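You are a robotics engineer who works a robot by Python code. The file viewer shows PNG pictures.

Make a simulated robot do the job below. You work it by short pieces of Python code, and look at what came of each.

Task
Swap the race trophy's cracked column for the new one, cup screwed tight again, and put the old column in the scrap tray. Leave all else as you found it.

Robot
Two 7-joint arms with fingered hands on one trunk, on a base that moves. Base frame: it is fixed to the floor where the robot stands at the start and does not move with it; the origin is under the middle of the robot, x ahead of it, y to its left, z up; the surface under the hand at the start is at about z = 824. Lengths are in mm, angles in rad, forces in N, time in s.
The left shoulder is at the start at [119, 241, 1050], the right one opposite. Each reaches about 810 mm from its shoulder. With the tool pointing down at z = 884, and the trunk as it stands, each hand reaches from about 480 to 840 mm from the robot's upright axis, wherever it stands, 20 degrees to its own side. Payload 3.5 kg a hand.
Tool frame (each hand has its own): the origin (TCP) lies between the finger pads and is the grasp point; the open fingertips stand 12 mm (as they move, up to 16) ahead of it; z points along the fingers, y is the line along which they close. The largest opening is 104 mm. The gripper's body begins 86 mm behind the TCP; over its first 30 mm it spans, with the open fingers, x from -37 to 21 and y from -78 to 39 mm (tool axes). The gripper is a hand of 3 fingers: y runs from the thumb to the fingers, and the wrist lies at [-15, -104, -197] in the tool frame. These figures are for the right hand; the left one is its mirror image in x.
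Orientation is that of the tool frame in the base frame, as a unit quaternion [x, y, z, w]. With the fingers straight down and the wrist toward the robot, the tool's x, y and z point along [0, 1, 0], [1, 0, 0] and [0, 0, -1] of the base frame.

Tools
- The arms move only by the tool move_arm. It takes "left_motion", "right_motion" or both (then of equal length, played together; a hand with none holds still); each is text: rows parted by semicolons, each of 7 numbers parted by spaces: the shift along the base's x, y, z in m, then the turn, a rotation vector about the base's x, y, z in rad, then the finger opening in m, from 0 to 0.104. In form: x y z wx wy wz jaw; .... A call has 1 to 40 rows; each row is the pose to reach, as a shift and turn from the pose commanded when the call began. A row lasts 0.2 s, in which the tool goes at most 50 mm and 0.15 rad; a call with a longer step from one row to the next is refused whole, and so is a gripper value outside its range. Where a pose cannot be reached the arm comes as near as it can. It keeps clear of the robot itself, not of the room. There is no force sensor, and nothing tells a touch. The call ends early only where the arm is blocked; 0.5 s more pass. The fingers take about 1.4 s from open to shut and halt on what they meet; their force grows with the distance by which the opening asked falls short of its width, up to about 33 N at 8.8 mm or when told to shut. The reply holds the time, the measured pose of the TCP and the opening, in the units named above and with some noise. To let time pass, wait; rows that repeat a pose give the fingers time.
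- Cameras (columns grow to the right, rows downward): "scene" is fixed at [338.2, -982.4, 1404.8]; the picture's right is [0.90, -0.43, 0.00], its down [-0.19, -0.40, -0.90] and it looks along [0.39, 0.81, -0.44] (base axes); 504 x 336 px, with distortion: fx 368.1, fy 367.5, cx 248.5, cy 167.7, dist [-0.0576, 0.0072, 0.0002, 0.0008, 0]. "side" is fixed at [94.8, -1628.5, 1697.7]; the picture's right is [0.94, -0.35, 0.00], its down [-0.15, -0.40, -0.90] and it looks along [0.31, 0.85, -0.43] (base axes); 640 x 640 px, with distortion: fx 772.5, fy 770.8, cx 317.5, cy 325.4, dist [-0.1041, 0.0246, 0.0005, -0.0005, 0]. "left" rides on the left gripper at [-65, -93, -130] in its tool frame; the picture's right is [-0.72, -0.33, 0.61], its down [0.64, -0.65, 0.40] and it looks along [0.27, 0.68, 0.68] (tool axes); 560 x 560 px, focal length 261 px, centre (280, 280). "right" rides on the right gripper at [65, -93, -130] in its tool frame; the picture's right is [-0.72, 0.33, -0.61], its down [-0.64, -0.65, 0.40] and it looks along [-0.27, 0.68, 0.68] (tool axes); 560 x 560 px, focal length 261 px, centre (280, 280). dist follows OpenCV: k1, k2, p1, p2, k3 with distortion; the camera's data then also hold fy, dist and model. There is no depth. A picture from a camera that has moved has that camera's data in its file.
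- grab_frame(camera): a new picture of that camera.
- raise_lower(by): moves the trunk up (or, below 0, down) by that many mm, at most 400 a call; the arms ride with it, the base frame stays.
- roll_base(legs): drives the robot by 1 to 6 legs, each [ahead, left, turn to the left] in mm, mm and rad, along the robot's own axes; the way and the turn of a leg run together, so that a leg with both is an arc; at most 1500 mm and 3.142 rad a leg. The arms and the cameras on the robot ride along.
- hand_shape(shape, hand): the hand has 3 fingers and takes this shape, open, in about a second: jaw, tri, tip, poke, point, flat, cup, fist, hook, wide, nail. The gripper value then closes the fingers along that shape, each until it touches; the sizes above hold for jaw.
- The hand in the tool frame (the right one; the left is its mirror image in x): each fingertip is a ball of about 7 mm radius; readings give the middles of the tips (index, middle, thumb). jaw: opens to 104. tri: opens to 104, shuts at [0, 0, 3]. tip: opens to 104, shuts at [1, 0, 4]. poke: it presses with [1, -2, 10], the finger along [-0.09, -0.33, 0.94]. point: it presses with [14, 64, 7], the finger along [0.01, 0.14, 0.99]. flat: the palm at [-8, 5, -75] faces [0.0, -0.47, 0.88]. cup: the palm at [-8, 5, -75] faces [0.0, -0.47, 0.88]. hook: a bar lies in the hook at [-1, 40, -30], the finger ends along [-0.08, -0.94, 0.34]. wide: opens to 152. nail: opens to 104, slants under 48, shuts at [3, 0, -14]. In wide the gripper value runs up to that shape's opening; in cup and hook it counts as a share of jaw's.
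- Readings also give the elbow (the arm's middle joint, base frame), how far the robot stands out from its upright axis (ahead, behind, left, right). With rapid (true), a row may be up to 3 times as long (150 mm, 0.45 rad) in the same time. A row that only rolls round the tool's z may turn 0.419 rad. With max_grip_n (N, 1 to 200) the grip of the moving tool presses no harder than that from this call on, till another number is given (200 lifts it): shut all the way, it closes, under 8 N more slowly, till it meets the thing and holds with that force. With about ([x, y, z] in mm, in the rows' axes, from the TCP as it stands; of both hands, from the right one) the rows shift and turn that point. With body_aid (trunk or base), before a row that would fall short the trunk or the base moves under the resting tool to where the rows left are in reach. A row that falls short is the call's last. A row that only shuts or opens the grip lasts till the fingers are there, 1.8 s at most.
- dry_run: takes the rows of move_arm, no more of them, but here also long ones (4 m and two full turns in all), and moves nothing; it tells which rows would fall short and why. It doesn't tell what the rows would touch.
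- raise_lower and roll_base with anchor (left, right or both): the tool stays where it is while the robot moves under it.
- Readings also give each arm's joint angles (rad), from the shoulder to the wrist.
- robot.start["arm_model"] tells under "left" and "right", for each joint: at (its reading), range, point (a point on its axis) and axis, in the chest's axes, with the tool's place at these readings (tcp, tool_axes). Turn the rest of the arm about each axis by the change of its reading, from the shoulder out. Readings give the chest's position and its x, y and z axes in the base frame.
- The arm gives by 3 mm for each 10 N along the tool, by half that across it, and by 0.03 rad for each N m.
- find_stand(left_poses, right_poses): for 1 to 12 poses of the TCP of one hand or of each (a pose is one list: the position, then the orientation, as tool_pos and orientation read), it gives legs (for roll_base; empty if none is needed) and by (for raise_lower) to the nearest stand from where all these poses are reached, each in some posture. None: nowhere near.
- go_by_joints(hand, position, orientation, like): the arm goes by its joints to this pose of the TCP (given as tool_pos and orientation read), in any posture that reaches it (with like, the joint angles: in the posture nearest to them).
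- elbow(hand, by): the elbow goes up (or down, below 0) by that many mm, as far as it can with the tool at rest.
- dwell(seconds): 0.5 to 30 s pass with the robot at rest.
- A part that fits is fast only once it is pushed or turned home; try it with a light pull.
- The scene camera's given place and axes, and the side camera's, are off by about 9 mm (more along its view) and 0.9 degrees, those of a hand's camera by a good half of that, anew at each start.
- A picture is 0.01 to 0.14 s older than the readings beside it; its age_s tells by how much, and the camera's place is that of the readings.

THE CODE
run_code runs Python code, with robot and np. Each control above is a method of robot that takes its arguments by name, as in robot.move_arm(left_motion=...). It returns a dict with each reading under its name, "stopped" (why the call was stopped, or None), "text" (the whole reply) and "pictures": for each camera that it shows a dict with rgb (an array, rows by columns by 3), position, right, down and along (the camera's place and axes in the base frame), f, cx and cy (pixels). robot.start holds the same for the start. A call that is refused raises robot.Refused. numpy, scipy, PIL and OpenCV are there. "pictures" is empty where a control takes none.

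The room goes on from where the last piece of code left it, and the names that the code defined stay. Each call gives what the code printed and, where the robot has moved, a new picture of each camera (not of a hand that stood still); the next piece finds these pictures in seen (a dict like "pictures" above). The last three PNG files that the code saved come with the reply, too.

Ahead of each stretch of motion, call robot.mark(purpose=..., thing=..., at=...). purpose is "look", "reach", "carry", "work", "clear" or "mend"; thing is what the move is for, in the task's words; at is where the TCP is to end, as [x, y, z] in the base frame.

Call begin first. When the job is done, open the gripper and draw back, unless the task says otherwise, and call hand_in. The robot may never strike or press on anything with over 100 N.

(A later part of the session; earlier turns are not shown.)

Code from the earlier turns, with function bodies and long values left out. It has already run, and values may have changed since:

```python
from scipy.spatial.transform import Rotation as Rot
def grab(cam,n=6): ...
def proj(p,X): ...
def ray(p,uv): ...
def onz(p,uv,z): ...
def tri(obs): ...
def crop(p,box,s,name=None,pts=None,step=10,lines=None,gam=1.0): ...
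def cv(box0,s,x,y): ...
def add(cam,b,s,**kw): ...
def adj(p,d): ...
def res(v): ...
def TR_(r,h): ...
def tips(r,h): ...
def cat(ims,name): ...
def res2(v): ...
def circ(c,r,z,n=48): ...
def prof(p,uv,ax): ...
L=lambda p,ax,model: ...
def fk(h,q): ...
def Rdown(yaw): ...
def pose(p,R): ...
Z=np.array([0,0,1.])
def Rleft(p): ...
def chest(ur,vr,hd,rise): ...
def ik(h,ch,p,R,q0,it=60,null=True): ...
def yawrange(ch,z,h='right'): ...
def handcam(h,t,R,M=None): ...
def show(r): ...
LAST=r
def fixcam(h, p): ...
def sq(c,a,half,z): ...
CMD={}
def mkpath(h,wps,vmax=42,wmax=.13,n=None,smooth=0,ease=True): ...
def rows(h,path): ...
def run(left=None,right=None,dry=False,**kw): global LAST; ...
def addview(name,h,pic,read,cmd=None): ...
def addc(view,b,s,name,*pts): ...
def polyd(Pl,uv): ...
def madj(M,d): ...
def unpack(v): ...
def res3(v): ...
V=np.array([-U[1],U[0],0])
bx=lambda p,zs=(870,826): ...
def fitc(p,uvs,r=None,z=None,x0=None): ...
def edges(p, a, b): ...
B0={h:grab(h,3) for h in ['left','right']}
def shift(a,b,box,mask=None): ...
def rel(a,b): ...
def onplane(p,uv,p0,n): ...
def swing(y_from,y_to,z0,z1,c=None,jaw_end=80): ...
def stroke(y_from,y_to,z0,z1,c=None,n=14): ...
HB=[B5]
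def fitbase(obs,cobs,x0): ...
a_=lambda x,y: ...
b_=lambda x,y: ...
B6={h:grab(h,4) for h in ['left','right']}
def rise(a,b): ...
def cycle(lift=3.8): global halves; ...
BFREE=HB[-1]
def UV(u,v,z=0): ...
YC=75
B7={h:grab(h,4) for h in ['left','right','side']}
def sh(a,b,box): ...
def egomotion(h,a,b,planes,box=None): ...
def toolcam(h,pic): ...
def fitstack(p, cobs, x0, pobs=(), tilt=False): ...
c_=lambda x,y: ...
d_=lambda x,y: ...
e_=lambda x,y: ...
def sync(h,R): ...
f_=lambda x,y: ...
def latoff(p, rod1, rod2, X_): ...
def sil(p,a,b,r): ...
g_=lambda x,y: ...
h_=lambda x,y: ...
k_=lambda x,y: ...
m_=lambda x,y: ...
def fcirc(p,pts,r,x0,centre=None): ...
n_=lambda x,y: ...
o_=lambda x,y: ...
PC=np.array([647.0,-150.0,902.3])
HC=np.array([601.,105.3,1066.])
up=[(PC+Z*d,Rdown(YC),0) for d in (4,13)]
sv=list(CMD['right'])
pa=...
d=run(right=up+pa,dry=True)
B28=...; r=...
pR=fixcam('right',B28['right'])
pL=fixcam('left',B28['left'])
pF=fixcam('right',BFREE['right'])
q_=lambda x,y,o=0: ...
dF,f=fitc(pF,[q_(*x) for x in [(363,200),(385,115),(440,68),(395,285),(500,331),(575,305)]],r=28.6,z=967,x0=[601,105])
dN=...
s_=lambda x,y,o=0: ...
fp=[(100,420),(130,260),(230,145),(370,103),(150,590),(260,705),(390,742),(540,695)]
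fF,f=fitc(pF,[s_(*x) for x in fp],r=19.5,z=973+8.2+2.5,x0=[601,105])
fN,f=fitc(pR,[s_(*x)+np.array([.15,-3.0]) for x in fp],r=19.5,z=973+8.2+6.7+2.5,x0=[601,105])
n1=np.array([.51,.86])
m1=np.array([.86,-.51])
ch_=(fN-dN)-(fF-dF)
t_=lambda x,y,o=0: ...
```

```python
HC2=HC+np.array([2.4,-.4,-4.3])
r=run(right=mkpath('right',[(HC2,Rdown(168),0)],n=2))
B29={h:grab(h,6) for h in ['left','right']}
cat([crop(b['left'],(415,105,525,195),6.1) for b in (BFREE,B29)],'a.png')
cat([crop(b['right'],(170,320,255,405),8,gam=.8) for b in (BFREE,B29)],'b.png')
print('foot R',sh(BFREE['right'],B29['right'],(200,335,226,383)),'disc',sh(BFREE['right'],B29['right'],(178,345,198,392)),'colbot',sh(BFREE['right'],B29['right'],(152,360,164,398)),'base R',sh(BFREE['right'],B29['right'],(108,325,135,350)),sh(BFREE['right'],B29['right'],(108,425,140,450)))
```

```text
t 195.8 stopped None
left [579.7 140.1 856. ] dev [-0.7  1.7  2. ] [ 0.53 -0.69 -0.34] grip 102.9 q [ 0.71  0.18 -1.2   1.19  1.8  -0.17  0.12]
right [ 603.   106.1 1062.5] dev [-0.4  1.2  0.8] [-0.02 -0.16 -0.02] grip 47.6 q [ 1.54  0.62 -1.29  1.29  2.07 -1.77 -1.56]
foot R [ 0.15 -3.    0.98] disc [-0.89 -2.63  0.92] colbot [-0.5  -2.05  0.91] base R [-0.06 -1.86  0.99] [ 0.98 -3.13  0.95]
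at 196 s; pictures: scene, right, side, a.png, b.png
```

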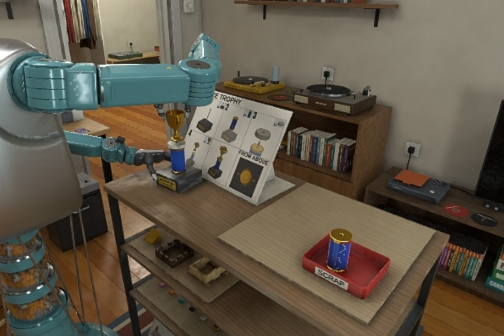

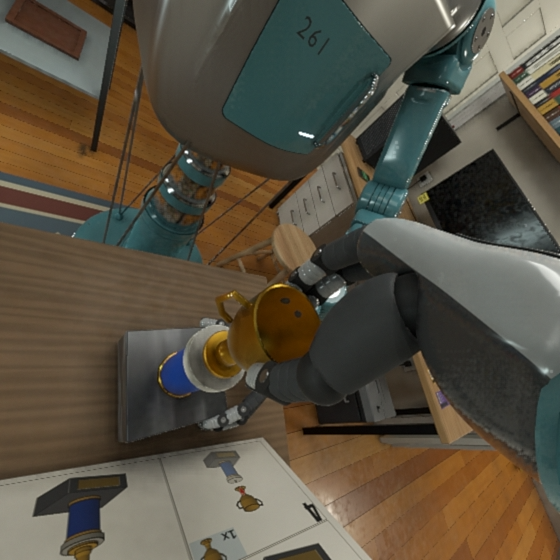

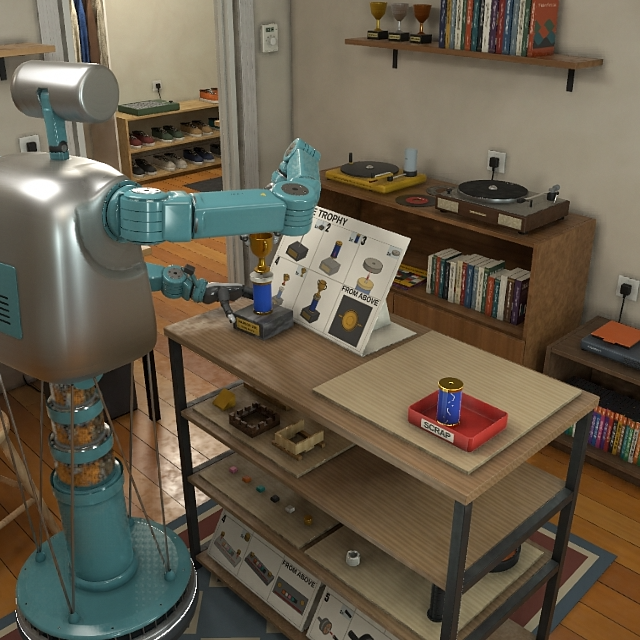

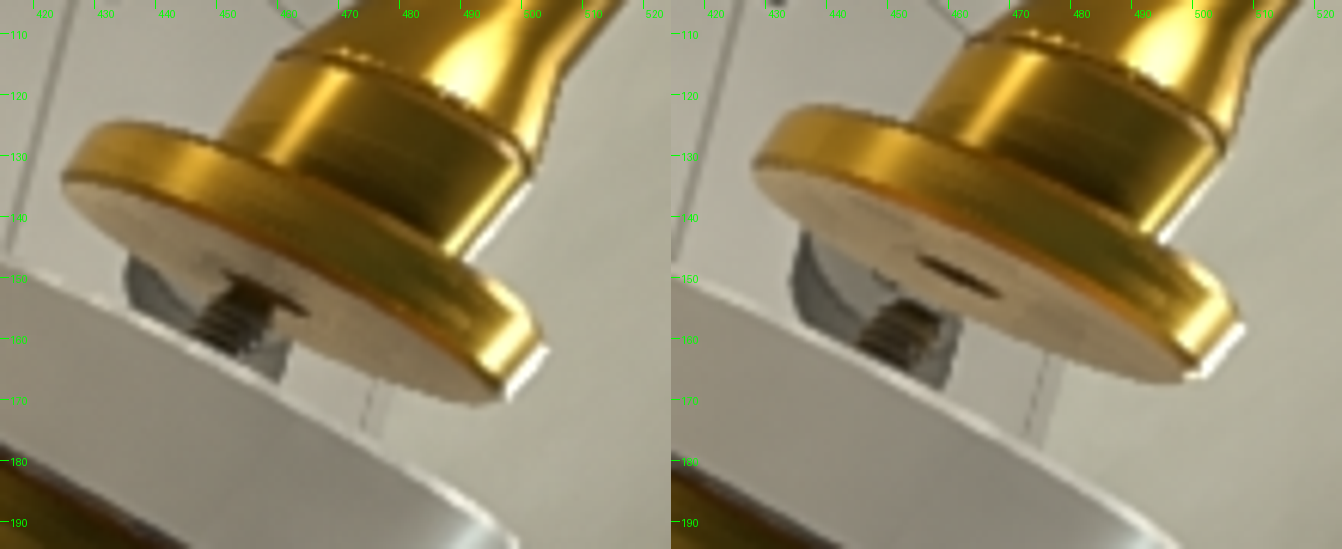

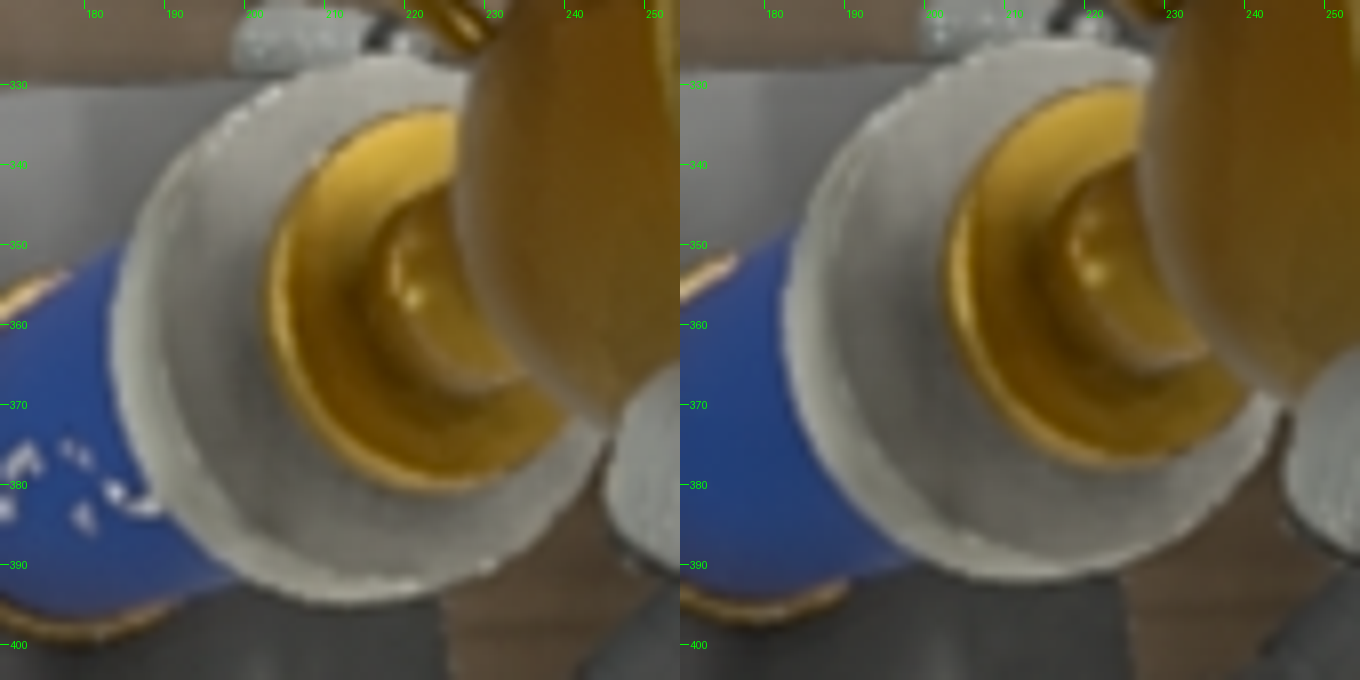

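```python
HC3=HC2+np.array([.9,.6,0])
r=run(right=[(HC3+Z*-d,Rdown(168),0) for d in (.5,2,4,6,7.5,8.3)]);print(r['right_fingertips'])
B30={h:grab(h,6) for h in ['left','right']}
cat([crop(b['left'],(405,105,515,215),6.1) for b in (HB[-2],B30)],'a.png')
print('foot R',sh(B29['right'],B30['right'],(200,335,226,383)),'rim',sh(B29['right'],B30['right'],(250,280,290,330)))
print(rise(HB[-2]['left'],B30['left']))
```

```text
t 197.4 stopped None
left [579.6 140.1 856. ] dev [-0.8  1.7  2. ] [ 0.53 -0.69 -0.34] grip 102.9 q [ 0.71  0.18 -1.19  1.18  1.8  -0.18  0.12]
right [ 603.1  106.5 1056.9] dev [-1.2  1.   3.5] [ 0.25  0.06 -0.09] grip 47.6 q [ 1.53  0.62 -1.29  1.29  2.06 -1.76 -1.56]
[[6.2, 32.1, 4.1], [-11.0, 30.3, 2.9], [-0.2, -32.8, 3.9]]
foot R [ 0.07 -0.31  0.99] rim [ 0.91 -0.37  0.98]
(2.76, array([-0.325,  1.825]))
at 197 s; pictures: scene, right, side, a.png
```

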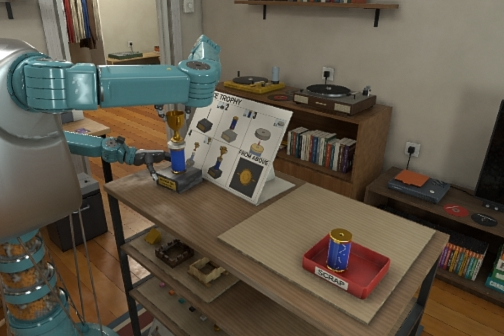

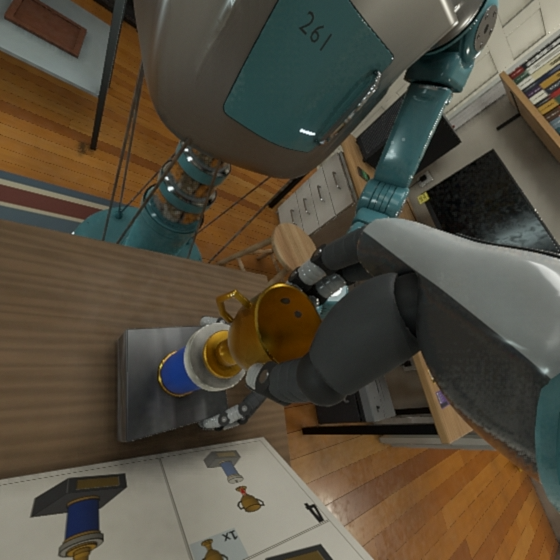

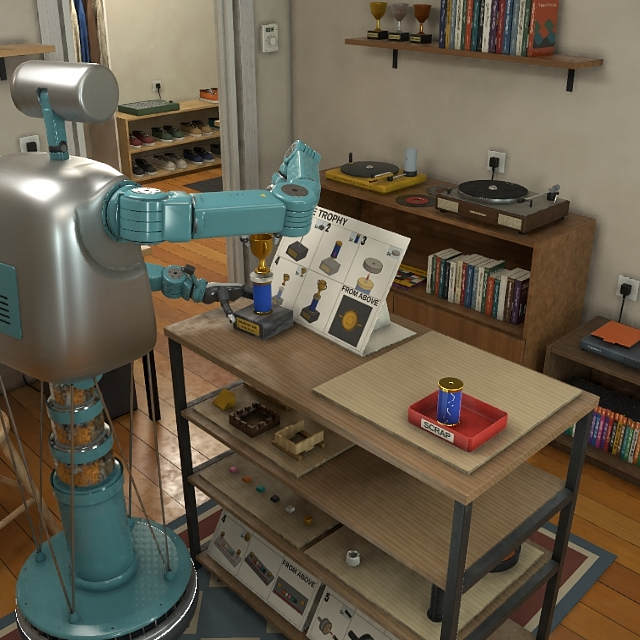

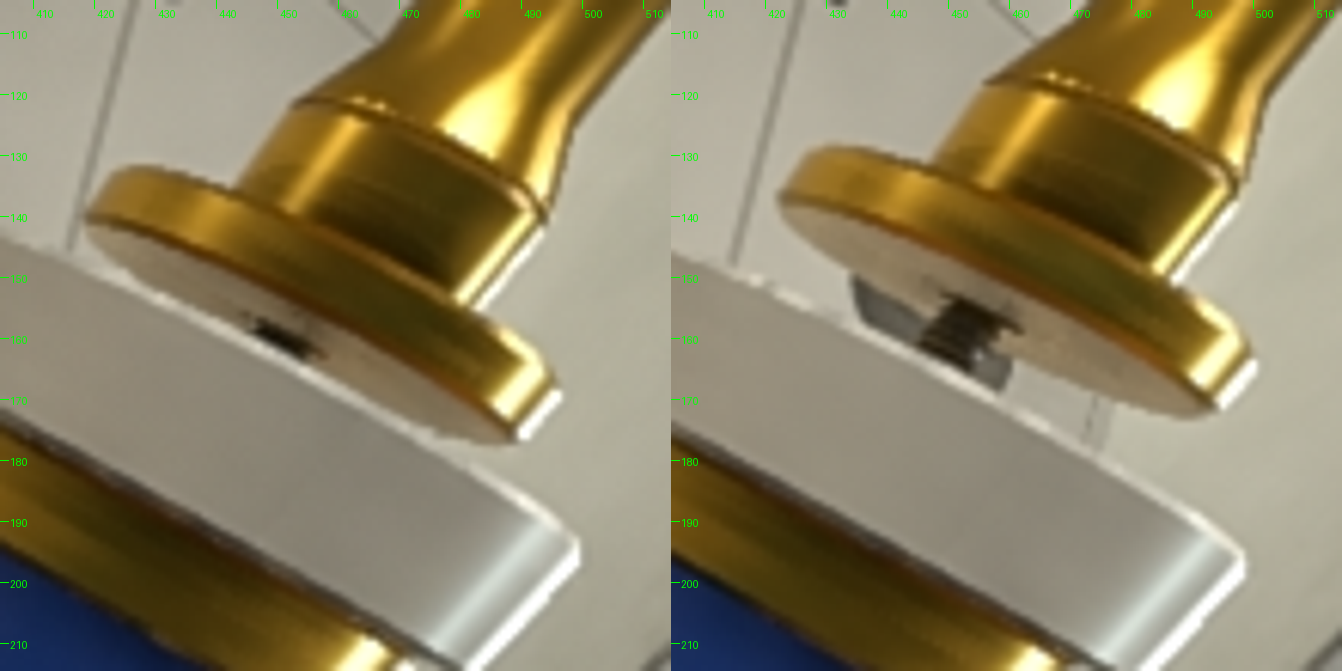

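```python
robot.mark(purpose='work',thing='screw the cup on',at=[600,104,1053])
CC=np.array([601.9,104.8,0]);p0=CMD['right'][0].copy();off0=p0*[1,1,0]-CC;print(off0)
def stroke2(y0,y1,z0,z1,c,off,n=14):
    w=np.ones(n);w[0]=w[-1]=.35;w[1]=w[-2]=.75;u=np.cumsum(w)/w.sum()
    return [(c+Rot.from_euler('z',(y1-y0)*t,degrees=True).apply(off)+Z*(z0+(z1-z0)*t),Rdown(y0+(y1-y0)*t),0) for t in u]
pa=stroke2(168,-12,p0[2],p0[2]-.7,CC,off0,n=18)
d=run(right=pa,dry=True)
if 'every row is in reach' in d['text']:
    r=run(right=pa);print(r['right_fingertips'],r['left_fingertips'])
    B31={h:grab(h,6) for h in ['left','right']}
    cat([crop(b['left'],(405,105,515,215),6.1) for b in (B30,B31)],'a.png')
    cat([crop(b['right'],(170,275,330,410),4.2,gam=.8) for b in (B30,B31)],'b.png')
    print(rise(B30['left'],B31['left']))
```

```text
[2.4 0.7 0. ]
every row is in reach
right fingertips at the last pose, as now bent (base frame): [[631.0, 104.0, 1049.0], [627.0, 87.0, 1050.0], [568.0, 111.0, 1050.0]]
t 201.3 stopped None
left [579.6 140.1 855.9] dev [-0.8  1.7  1.9] [ 0.48 -0.65 -0.26] grip 102.8 q [ 0.73  0.19 -1.22  1.2   1.79 -0.15  0.16]
right [ 601.4  105.6 1054.8] dev [1.9 1.5 2.1] [-0.03 -0.32  0.07] grip 46.9 q [ 1.74  0.61 -1.61  2.04  1.09 -1.94  2.16]
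[[4.7, 31.9, 4.1], [-10.8, 31.3, 4.2], [-1.2, -31.6, 2.7]] [[-6.7, 62.5, -1.2], [11.7, 60.4, 4.6], [-0.3, -61.2, 0.6]]
(-3.49, array([ 0.105, -0.315]))
at 201 s; pictures: scene, right, side, a.png, b.png
```

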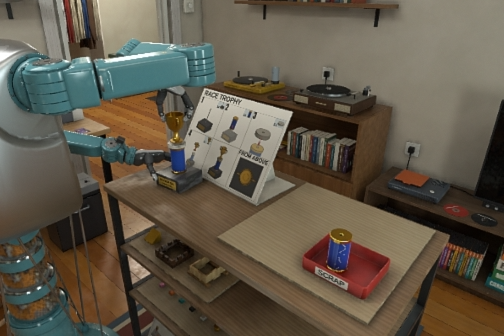

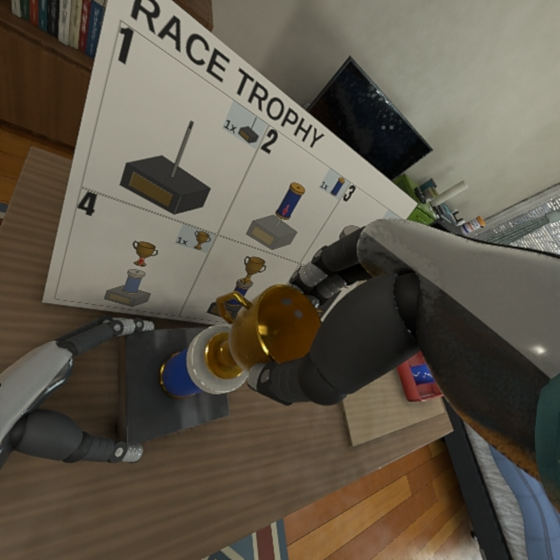

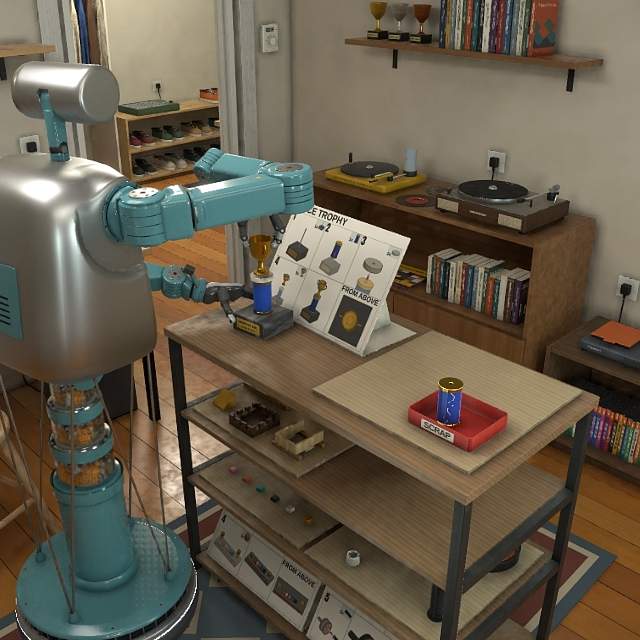

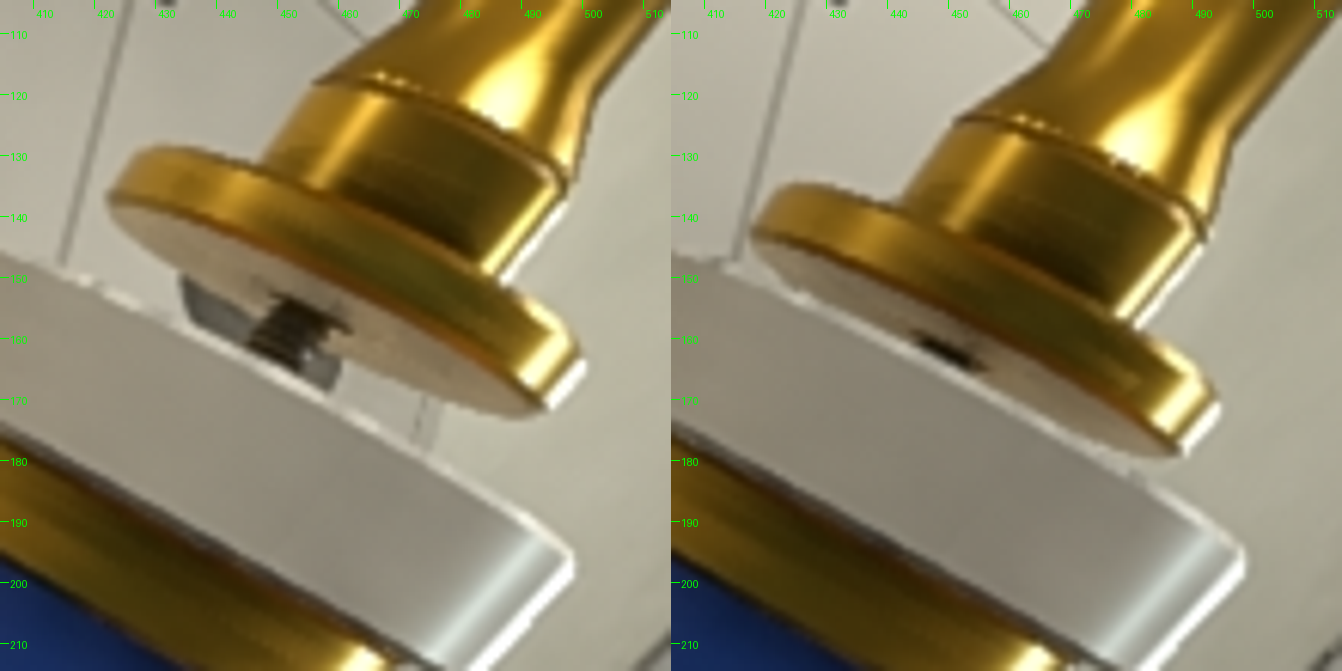

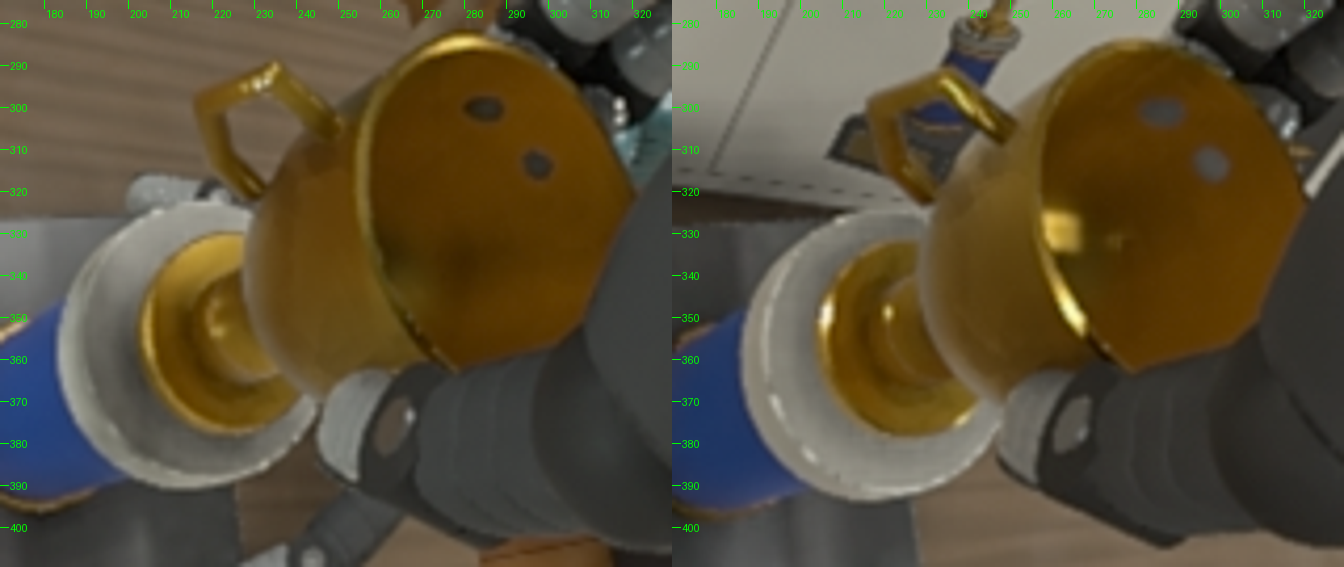

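```python
p0=CMD['right'][0].copy()
r=run(right=[(p0+Z*2,Rdown(-12),0),(p0+Z*4.3,Rdown(-12),0)])
B32={h:grab(h,4) for h in ['left','right']}
print(rise(B31['left'],B32['left']),rise(HB[-2]['left'],B32['left']),sh(B31['right'],B32['right'],(20,150,200,290)))
```

```text
t 202.1 stopped None
left [579.6 140.1 855.9] dev [-0.8  1.7  1.9] [ 0.48 -0.65 -0.26] grip 102.8 q [ 0.72  0.18 -1.22  1.2   1.8  -0.16  0.14]
right [ 600.6  104.3 1055.2] dev [ 1.1  0.2 -1.8] [-0.32  0.03  0.14] grip 46.9 q [ 1.81  0.6  -1.69  2.04  1.14 -1.88  2.18]
(0.01, array([0.005, 0.02 ])) (-0.7, array([-0.26 ,  1.535])) [-0.28 -0.79  1.  ]
at 202 s; pictures: scene, side
```

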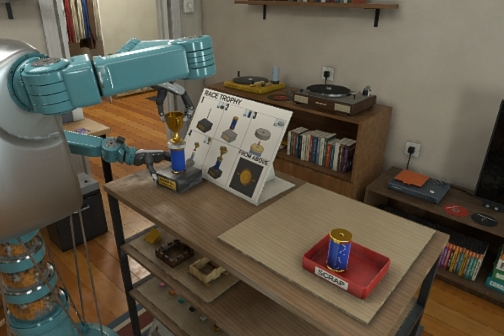

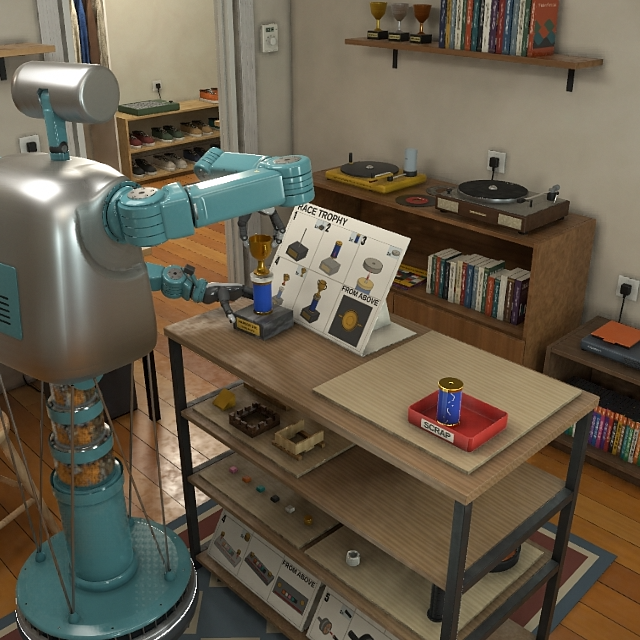

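```python
CC=np.array([601.3,104.7,0]);CZ=1055.
SB=[B32];turns_on=1
def cycle_on():
    global CZ,turns_on
    pa=swing(-12,168,CZ,CZ,c=CC)+stroke(168,-12,CZ,CZ-.8,c=CC)
    d=robot.dry_run(right_motion=rows('right',pa))
    if 'every row is in reach' not in d['text']: print(d['text']);return None
    run(right=pa);CZ-=.5;turns_on+=1
    B={h:grab(h,4) for h in ['left','right']};SB.append(B)
    print(LAST['left_fingertips'],LAST['right_fingertips'])
    cat([crop(b['left'],(395,110,505,220),6.1) for b in SB[-2:]],'a.png')
    cat([crop(b['right'],(170,275,330,410),4.2,gam=.8) for b in SB[-2:]],'b.png')
    try: x=rise(SB[-2]['left'],B['left'])
    except Exception: x=(99,np.array([99,99]))
    print(turns_on,x);return x
x=cycle_on()
```

```text
t 211.9 stopped None
left [579.5 140.3 855.8] dev [-0.9  1.9  1.8] [ 0.53 -0.69 -0.34] grip 102.8 q [ 0.72  0.18 -1.22  1.2   1.8  -0.16  0.14]
right [ 602.   105.  1055.4] dev [0.7 0.3 1.2] [ 0.06 -0.25  0.07] grip 47.5 q [ 1.91  0.59 -1.81  2.04  1.19 -1.79  2.22]
[[-6.7, 62.5, -1.2], [10.4, 60.7, 3.5], [-1.3, -61.4, 1.4]] [[6.0, 30.7, 4.0], [-10.5, 29.7, 3.7], [-0.8, -34.5, 3.0]]
2 (-0.54, array([0.365, 0.025]))
at 212 s; pictures: scene, side, a.png, b.png
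```

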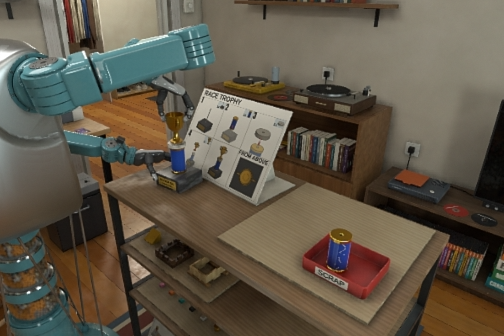

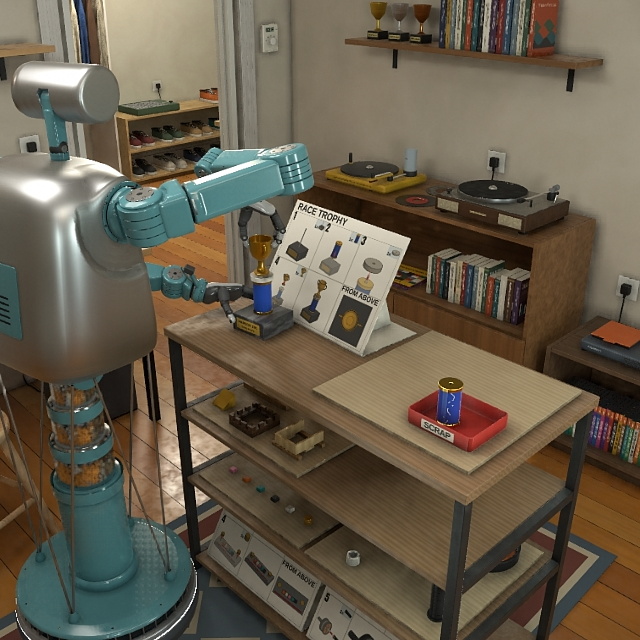

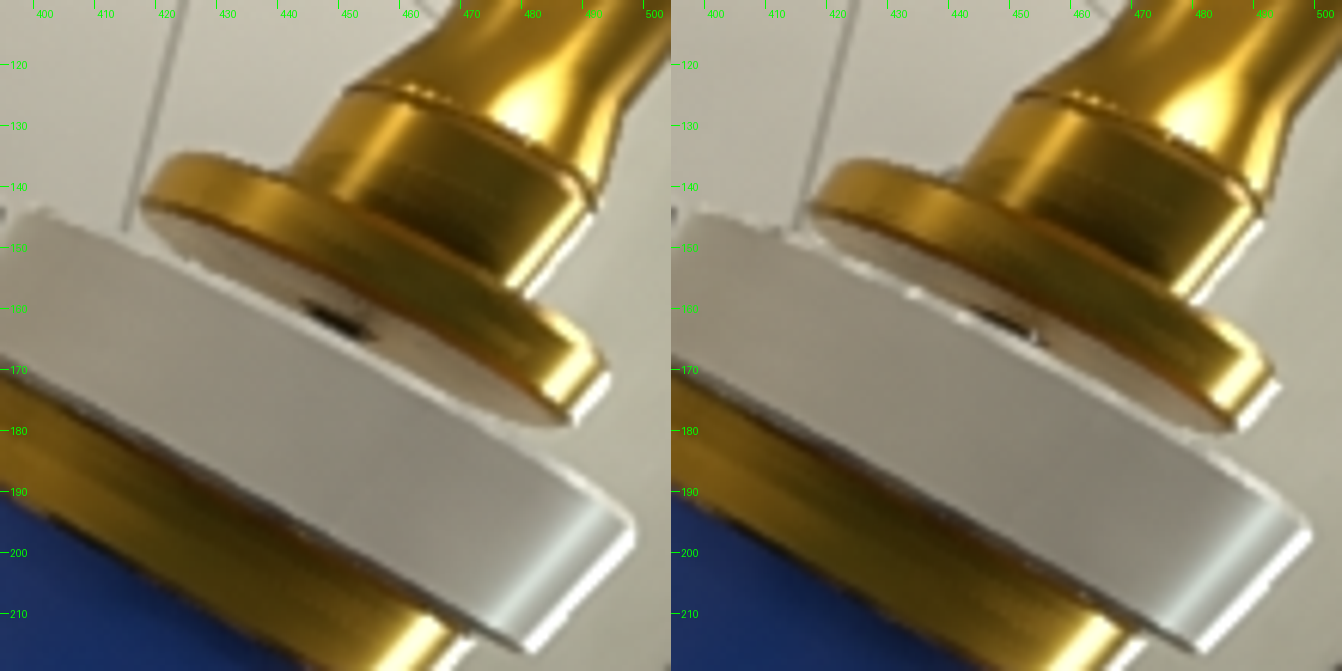

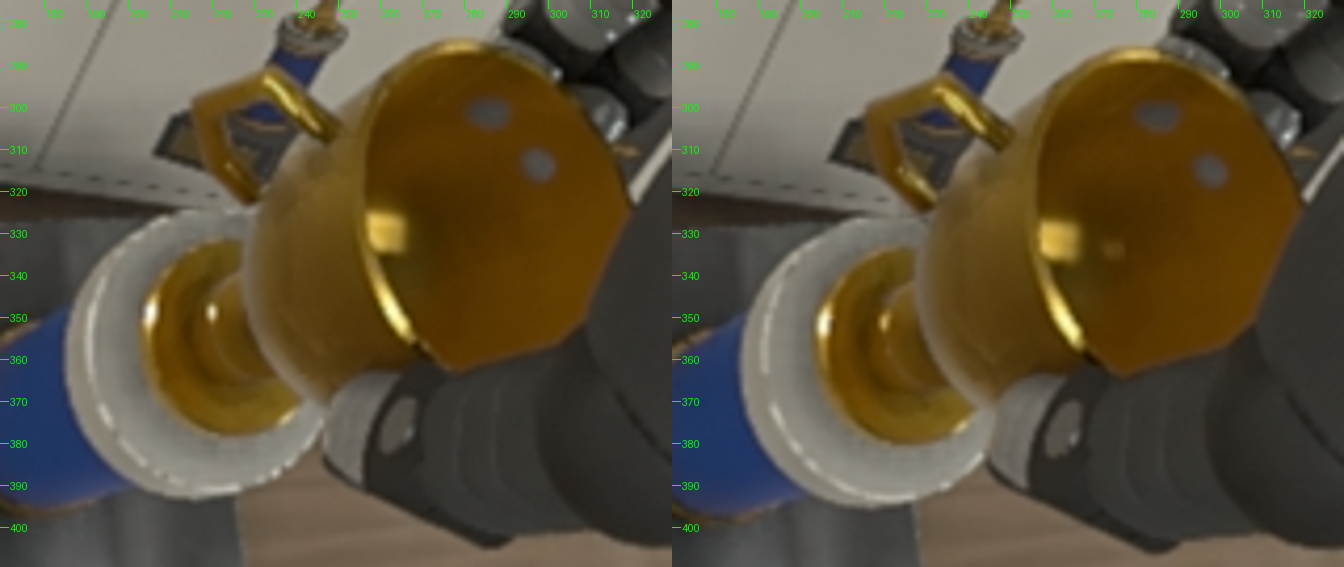

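```python
for i in range(3):
    x=cycle_on()
    if x is None or not(-.85<x[0]<-.25) or np.abs(x[1]).max()>3 or LAST['stopped']: break
print([rise(b['left'],SB[-1]['left'])[0] for b in (B6,HB[2],HB[3])])
```

```text
t 221.2 stopped None
left [579.6 140.3 856. ] dev [-0.8  1.9  2. ] [ 0.45 -0.52 -0.35] grip 102.9 q [ 0.73  0.18 -1.22  1.2   1.8  -0.16  0.15]
right [ 601.   105.4 1053.5] dev [-0.3  0.7 -0.2] [ 0.04 -0.41 -0.34] grip 47.4 q [ 1.93  0.58 -1.83  2.04  1.2  -1.78  2.24]
[[-6.7, 62.5, -1.2], [10.4, 60.7, 3.5], [0.5, -62.1, 1.1]] [[6.0, 30.7, 4.0], [-10.6, 30.6, 2.3], [0.7, -33.0, 2.9]]
3 (-0.49, array([0.165, 0.45 ]))
t 230.7 stopped None
left [580.2 140.  855.4] dev [-0.2  1.6  1.4] [ 0.45 -0.52 -0.35] grip 102.9 q [ 0.72  0.18 -1.21  1.19  1.8  -0.17  0.13]
right [ 601.7  104.9 1054. ] dev [0.4 0.2 0.8] [-0.11 -0.23 -0.02] grip 45.9 q [ 1.92  0.59 -1.82  2.04  1.2  -1.79  2.23]
[[-6.7, 62.5, -1.2], [10.4, 60.7, 3.5], [-0.5, -60.8, 0.7]] [[5.3, 30.4, 3.5], [-12.1, 29.5, 3.6], [0.9, -33.9, 3.2]]
4 (-0.56, array([-0.065, -0.295]))
t 243.7 stopped None
left [580.1 140.2 855.2] dev [-0.3  1.8  1.2] [ 0.45 -0.52 -0.35] grip 102.9 q [ 0.72  0.18 -1.21  1.19  1.8  -0.16  0.13]
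right [ 602.1  105.4 1054.6] dev [0.8 0.7 1.9] [-0.19 -0.31  0.07] grip 46.6 q [ 1.92  0.58 -1.82  2.04  1.19 -1.79  2.23]
[[-6.7, 62.5, -1.2], [10.4, 60.7, 3.5], [-0.5, -60.8, 0.7]] [[5.9, 31.2, 3.5], [-11.1, 31.2, 3.6], [-1.2, -33.3, 2.8]]
5 (-0.48, array([0.72 , 0.005]))
[-0.5, -0.81, -1.44]
at 244 s; pictures: scene, side, a.png, b.png
```

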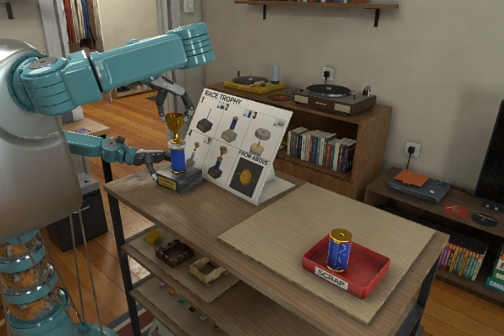

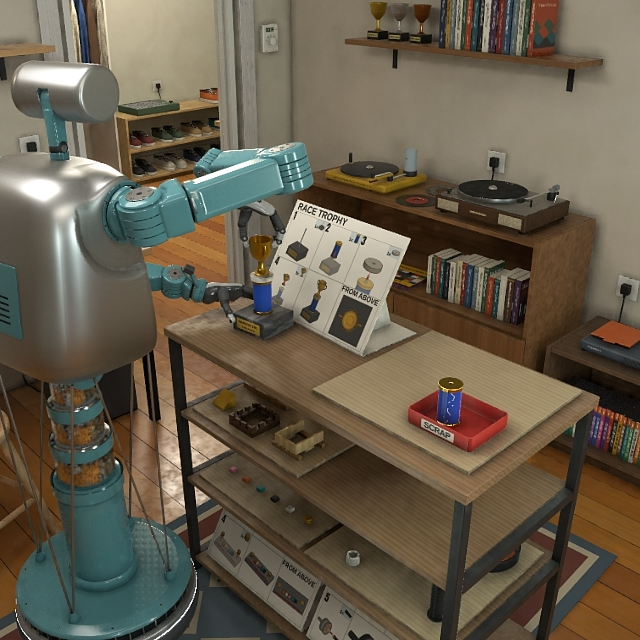

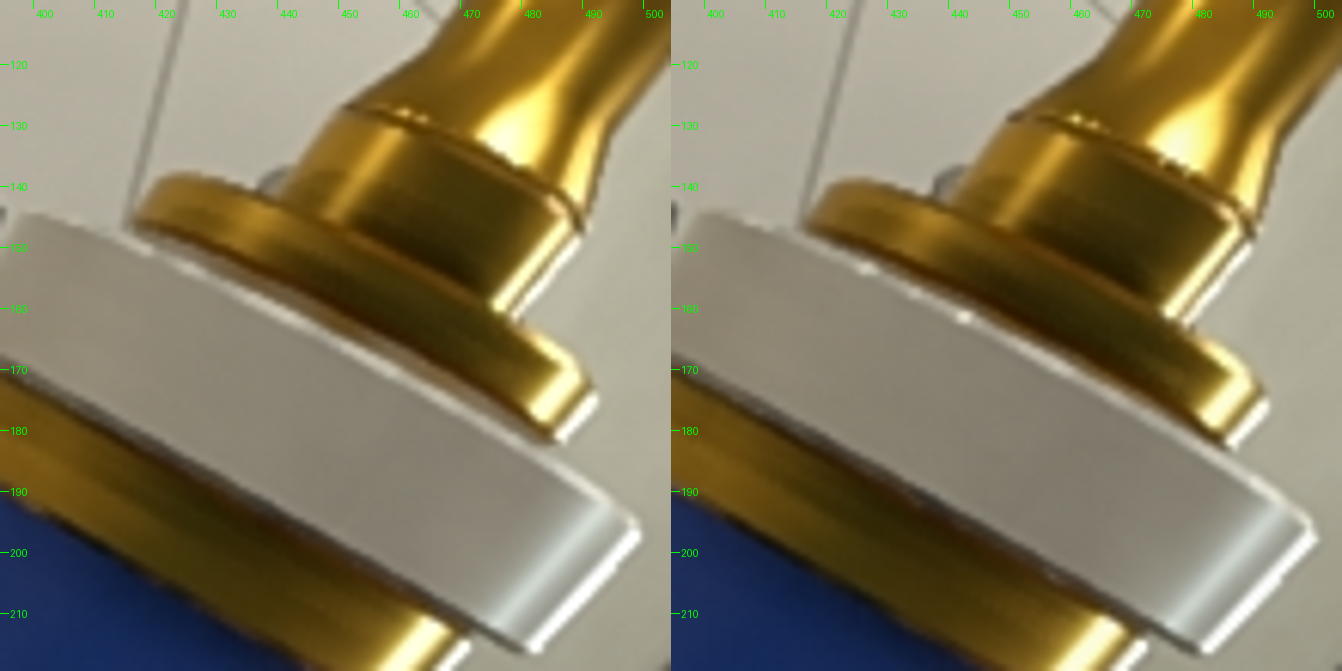

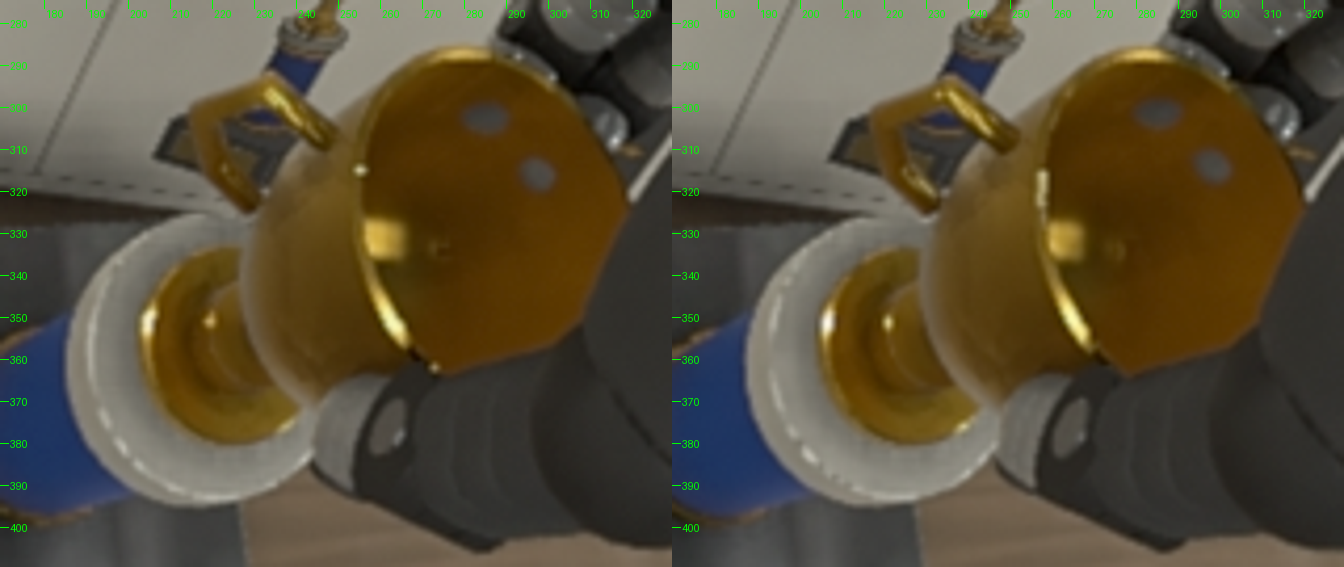

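```python
x=cycle_on()
print([rise(b['left'],SB[-1]['left'])[0] for b in (B6,HB[2],HB[3])])
def gap(B):
    # foot-top corner against disc-top corner, by the vertical in the left camera
    return None
cat([crop(b,(400,110,520,225),5.8) for b in (B0['left'],SB[-1]['left'])],'c.png')
```

```text
t 253.1 stopped None
left [580.1 140.3 855.2] dev [-0.3  1.9  1.2] [ 0.45 -0.52 -0.35] grip 102.9 q [ 0.72  0.18 -1.21  1.19  1.8  -0.16  0.14]
right [ 602.6  104.5 1052.1] dev [ 1.3 -0.2 -0.1] [ 0.07 -0.09  0.07] grip 46.0 q [ 1.92  0.59 -1.83  2.04  1.2  -1.78  2.23]
[[-6.7, 62.5, -1.2], [10.4, 60.7, 3.5], [-0.5, -60.8, 0.7]] [[5.9, 31.2, 3.5], [-11.9, 29.6, 3.9], [0.2, -33.1, 3.6]]
6 (-0.53, array([0.085, 0.2  ]))
Traceback (most recent call last):
  File "code78", line 3, in <module>
    print([rise(b['left'],SB[-1]['left'])[0] for b in (B6,HB[2],HB[3])])
           ~~~~^^^^^^^^^^^^^^^^^^^^^^^^^^
  File "code34", line 3, in rise
    cup=(shift(a,b,(440,108,475,138))[:2]+shift(a,b,(480,125,505,165))[:2])/2
                                          ~~~~~^^^^^^^^^^^^^^^^^^^^^^^
  File "code25", line 5, in shift
    cc,W=cv2.findTransformECC(ga[y0:y1,x0:x1],gb,W,cv2.MOTION_TRANSLATION,(3,100,1e-5),None,1)
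         ~~~~~~~~~~~~~~~~~~~~^^^^^^^^^^^^^^^^^^^^^^^^^^^^^^^^^^^^^^^^^^^^^^^^^^^^^^^^^^^^^^^^^
cv2.error: OpenCV(4.12.0) /io/opencv/modules/video/src/ecc.cpp:589: error: (-7:Iterations do not converge) The algorithm stopped before its convergence. The correlation is going to be minimized. Images may be uncorrelated or non-overlapped in function 'findTransformECC'
at 253 s; pictures: scene, side, a.png, b.png
```

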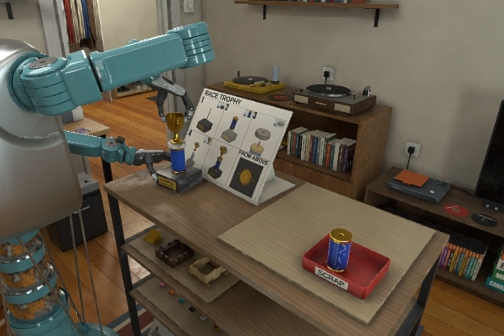

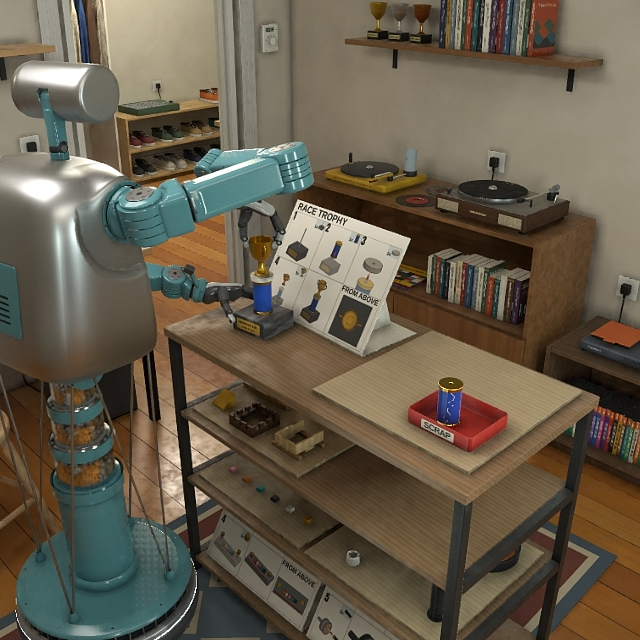

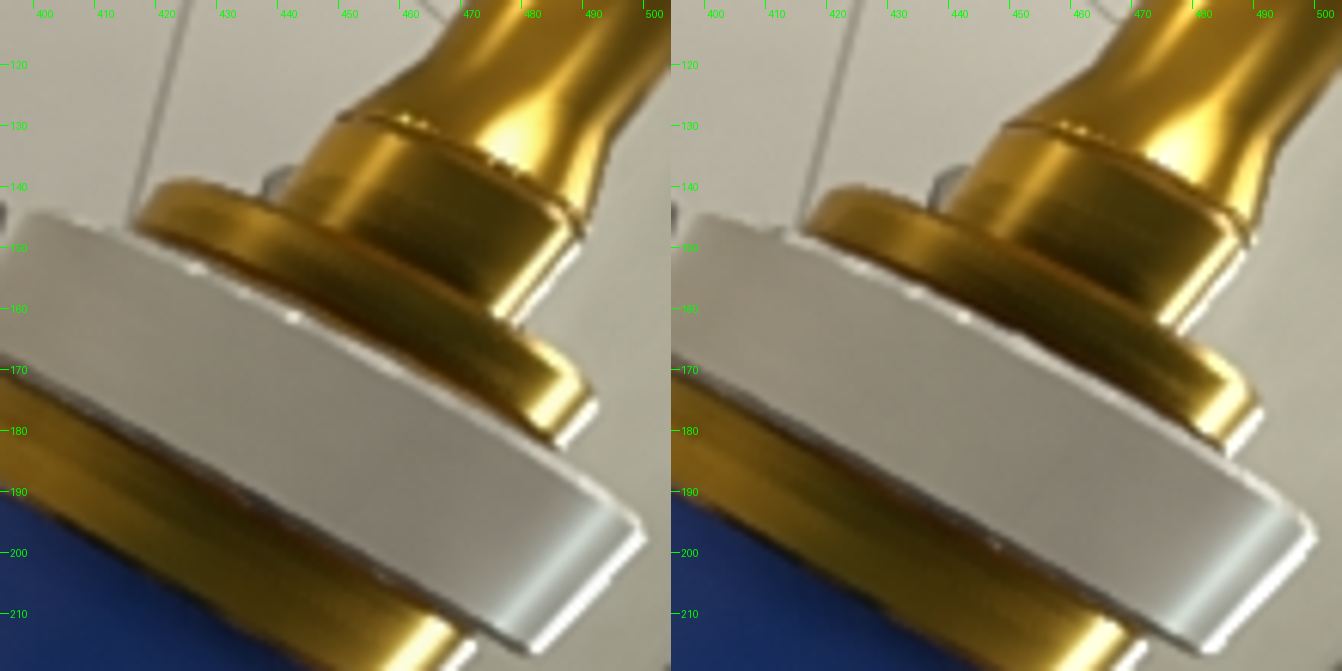

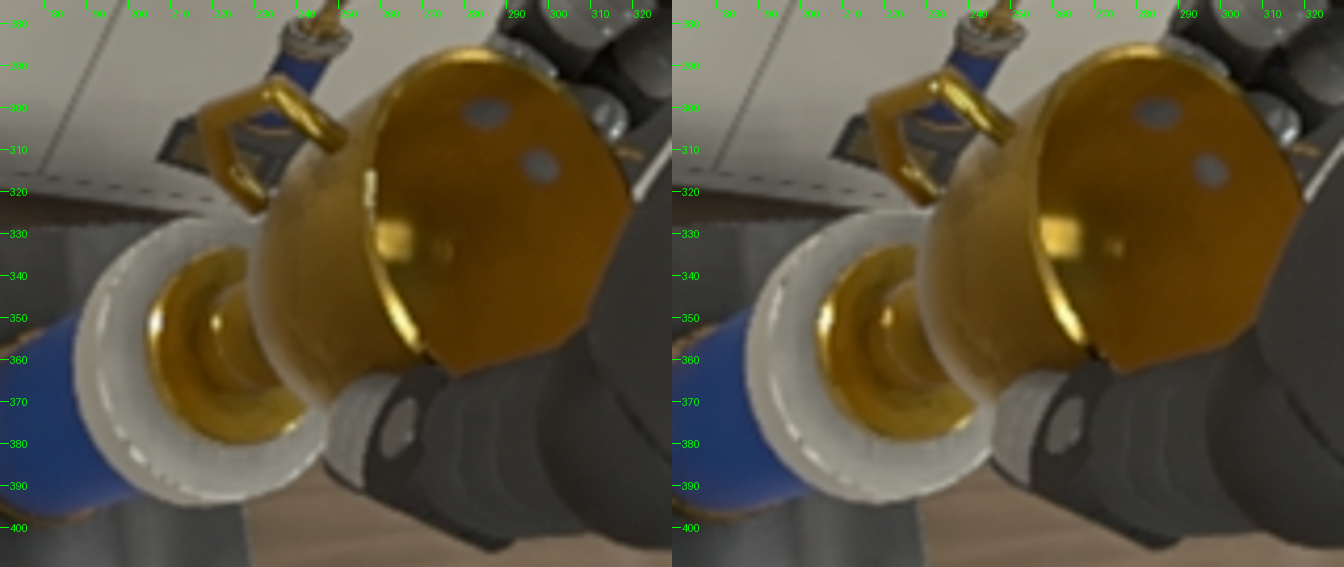

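```python
robot.mark(purpose='work',thing='screw the cup tight',at=[601,105,1052])
r=run(right=swing(-12,168,CZ,CZ,c=CC),max_grip_n=26)
T0={h:grab(h,4) for h in ['left','right']}
r=run(right=stroke(168,58,CZ,CZ-.3,c=CC,n=10));print(r['left_fingertips'],r['right_fingertips'])
T1={h:grab(h,4) for h in ['left','right']}
cat([crop(b['right'],(190,275,330,400),4.8,gam=.8) for b in (T0,T1)],'b.png')
cat([crop(b['left'],(395,110,505,220),6.1) for b in (T0,T1)],'a.png')
try: print(rise(T0['left'],T1['left']))
except Exception: pass
```

```text
t 262.9 stopped None
left [580.1 140.4 855.3] dev [-0.3  2.   1.3] [ 0.46 -0.33 -0.39] grip 102.9 q [ 0.73  0.19 -1.23  1.2   1.81 -0.15  0.15]
right [ 600.9  106.1 1053. ] dev [-0.4  1.4  0.5] [ 0.32 -0.03 -0.02] grip 47.8 q [ 1.71  0.64 -1.61  1.31  2.25 -1.62 -1.65]
t 265.2 stopped None
left [580.1 140.4 855.2] dev [-0.3  2.   1.2] [ 0.45 -0.52 -0.35] grip 102.9 q [ 0.72  0.18 -1.21  1.2   1.79 -0.16  0.15]
right [ 601.9  106.2 1051.8] dev [ 0.6  1.5 -0.4] [ 0.11 -0.03  0.06] grip 43.1 q [ 1.94  0.99 -1.86  2.16  1.15 -0.99  0.92]
[[-6.7, 62.5, -1.2], [10.4, 60.7, 3.5], [-0.5, -60.8, 0.7]] [[6.0, 29.8, 4.7], [-12.1, 28.6, 4.2], [-1.2, -33.5, 3.3]]
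(-0.27, array([-0.005, -0.2  ]))
at 265 s; pictures: scene, right, side, b.png, a.png
```

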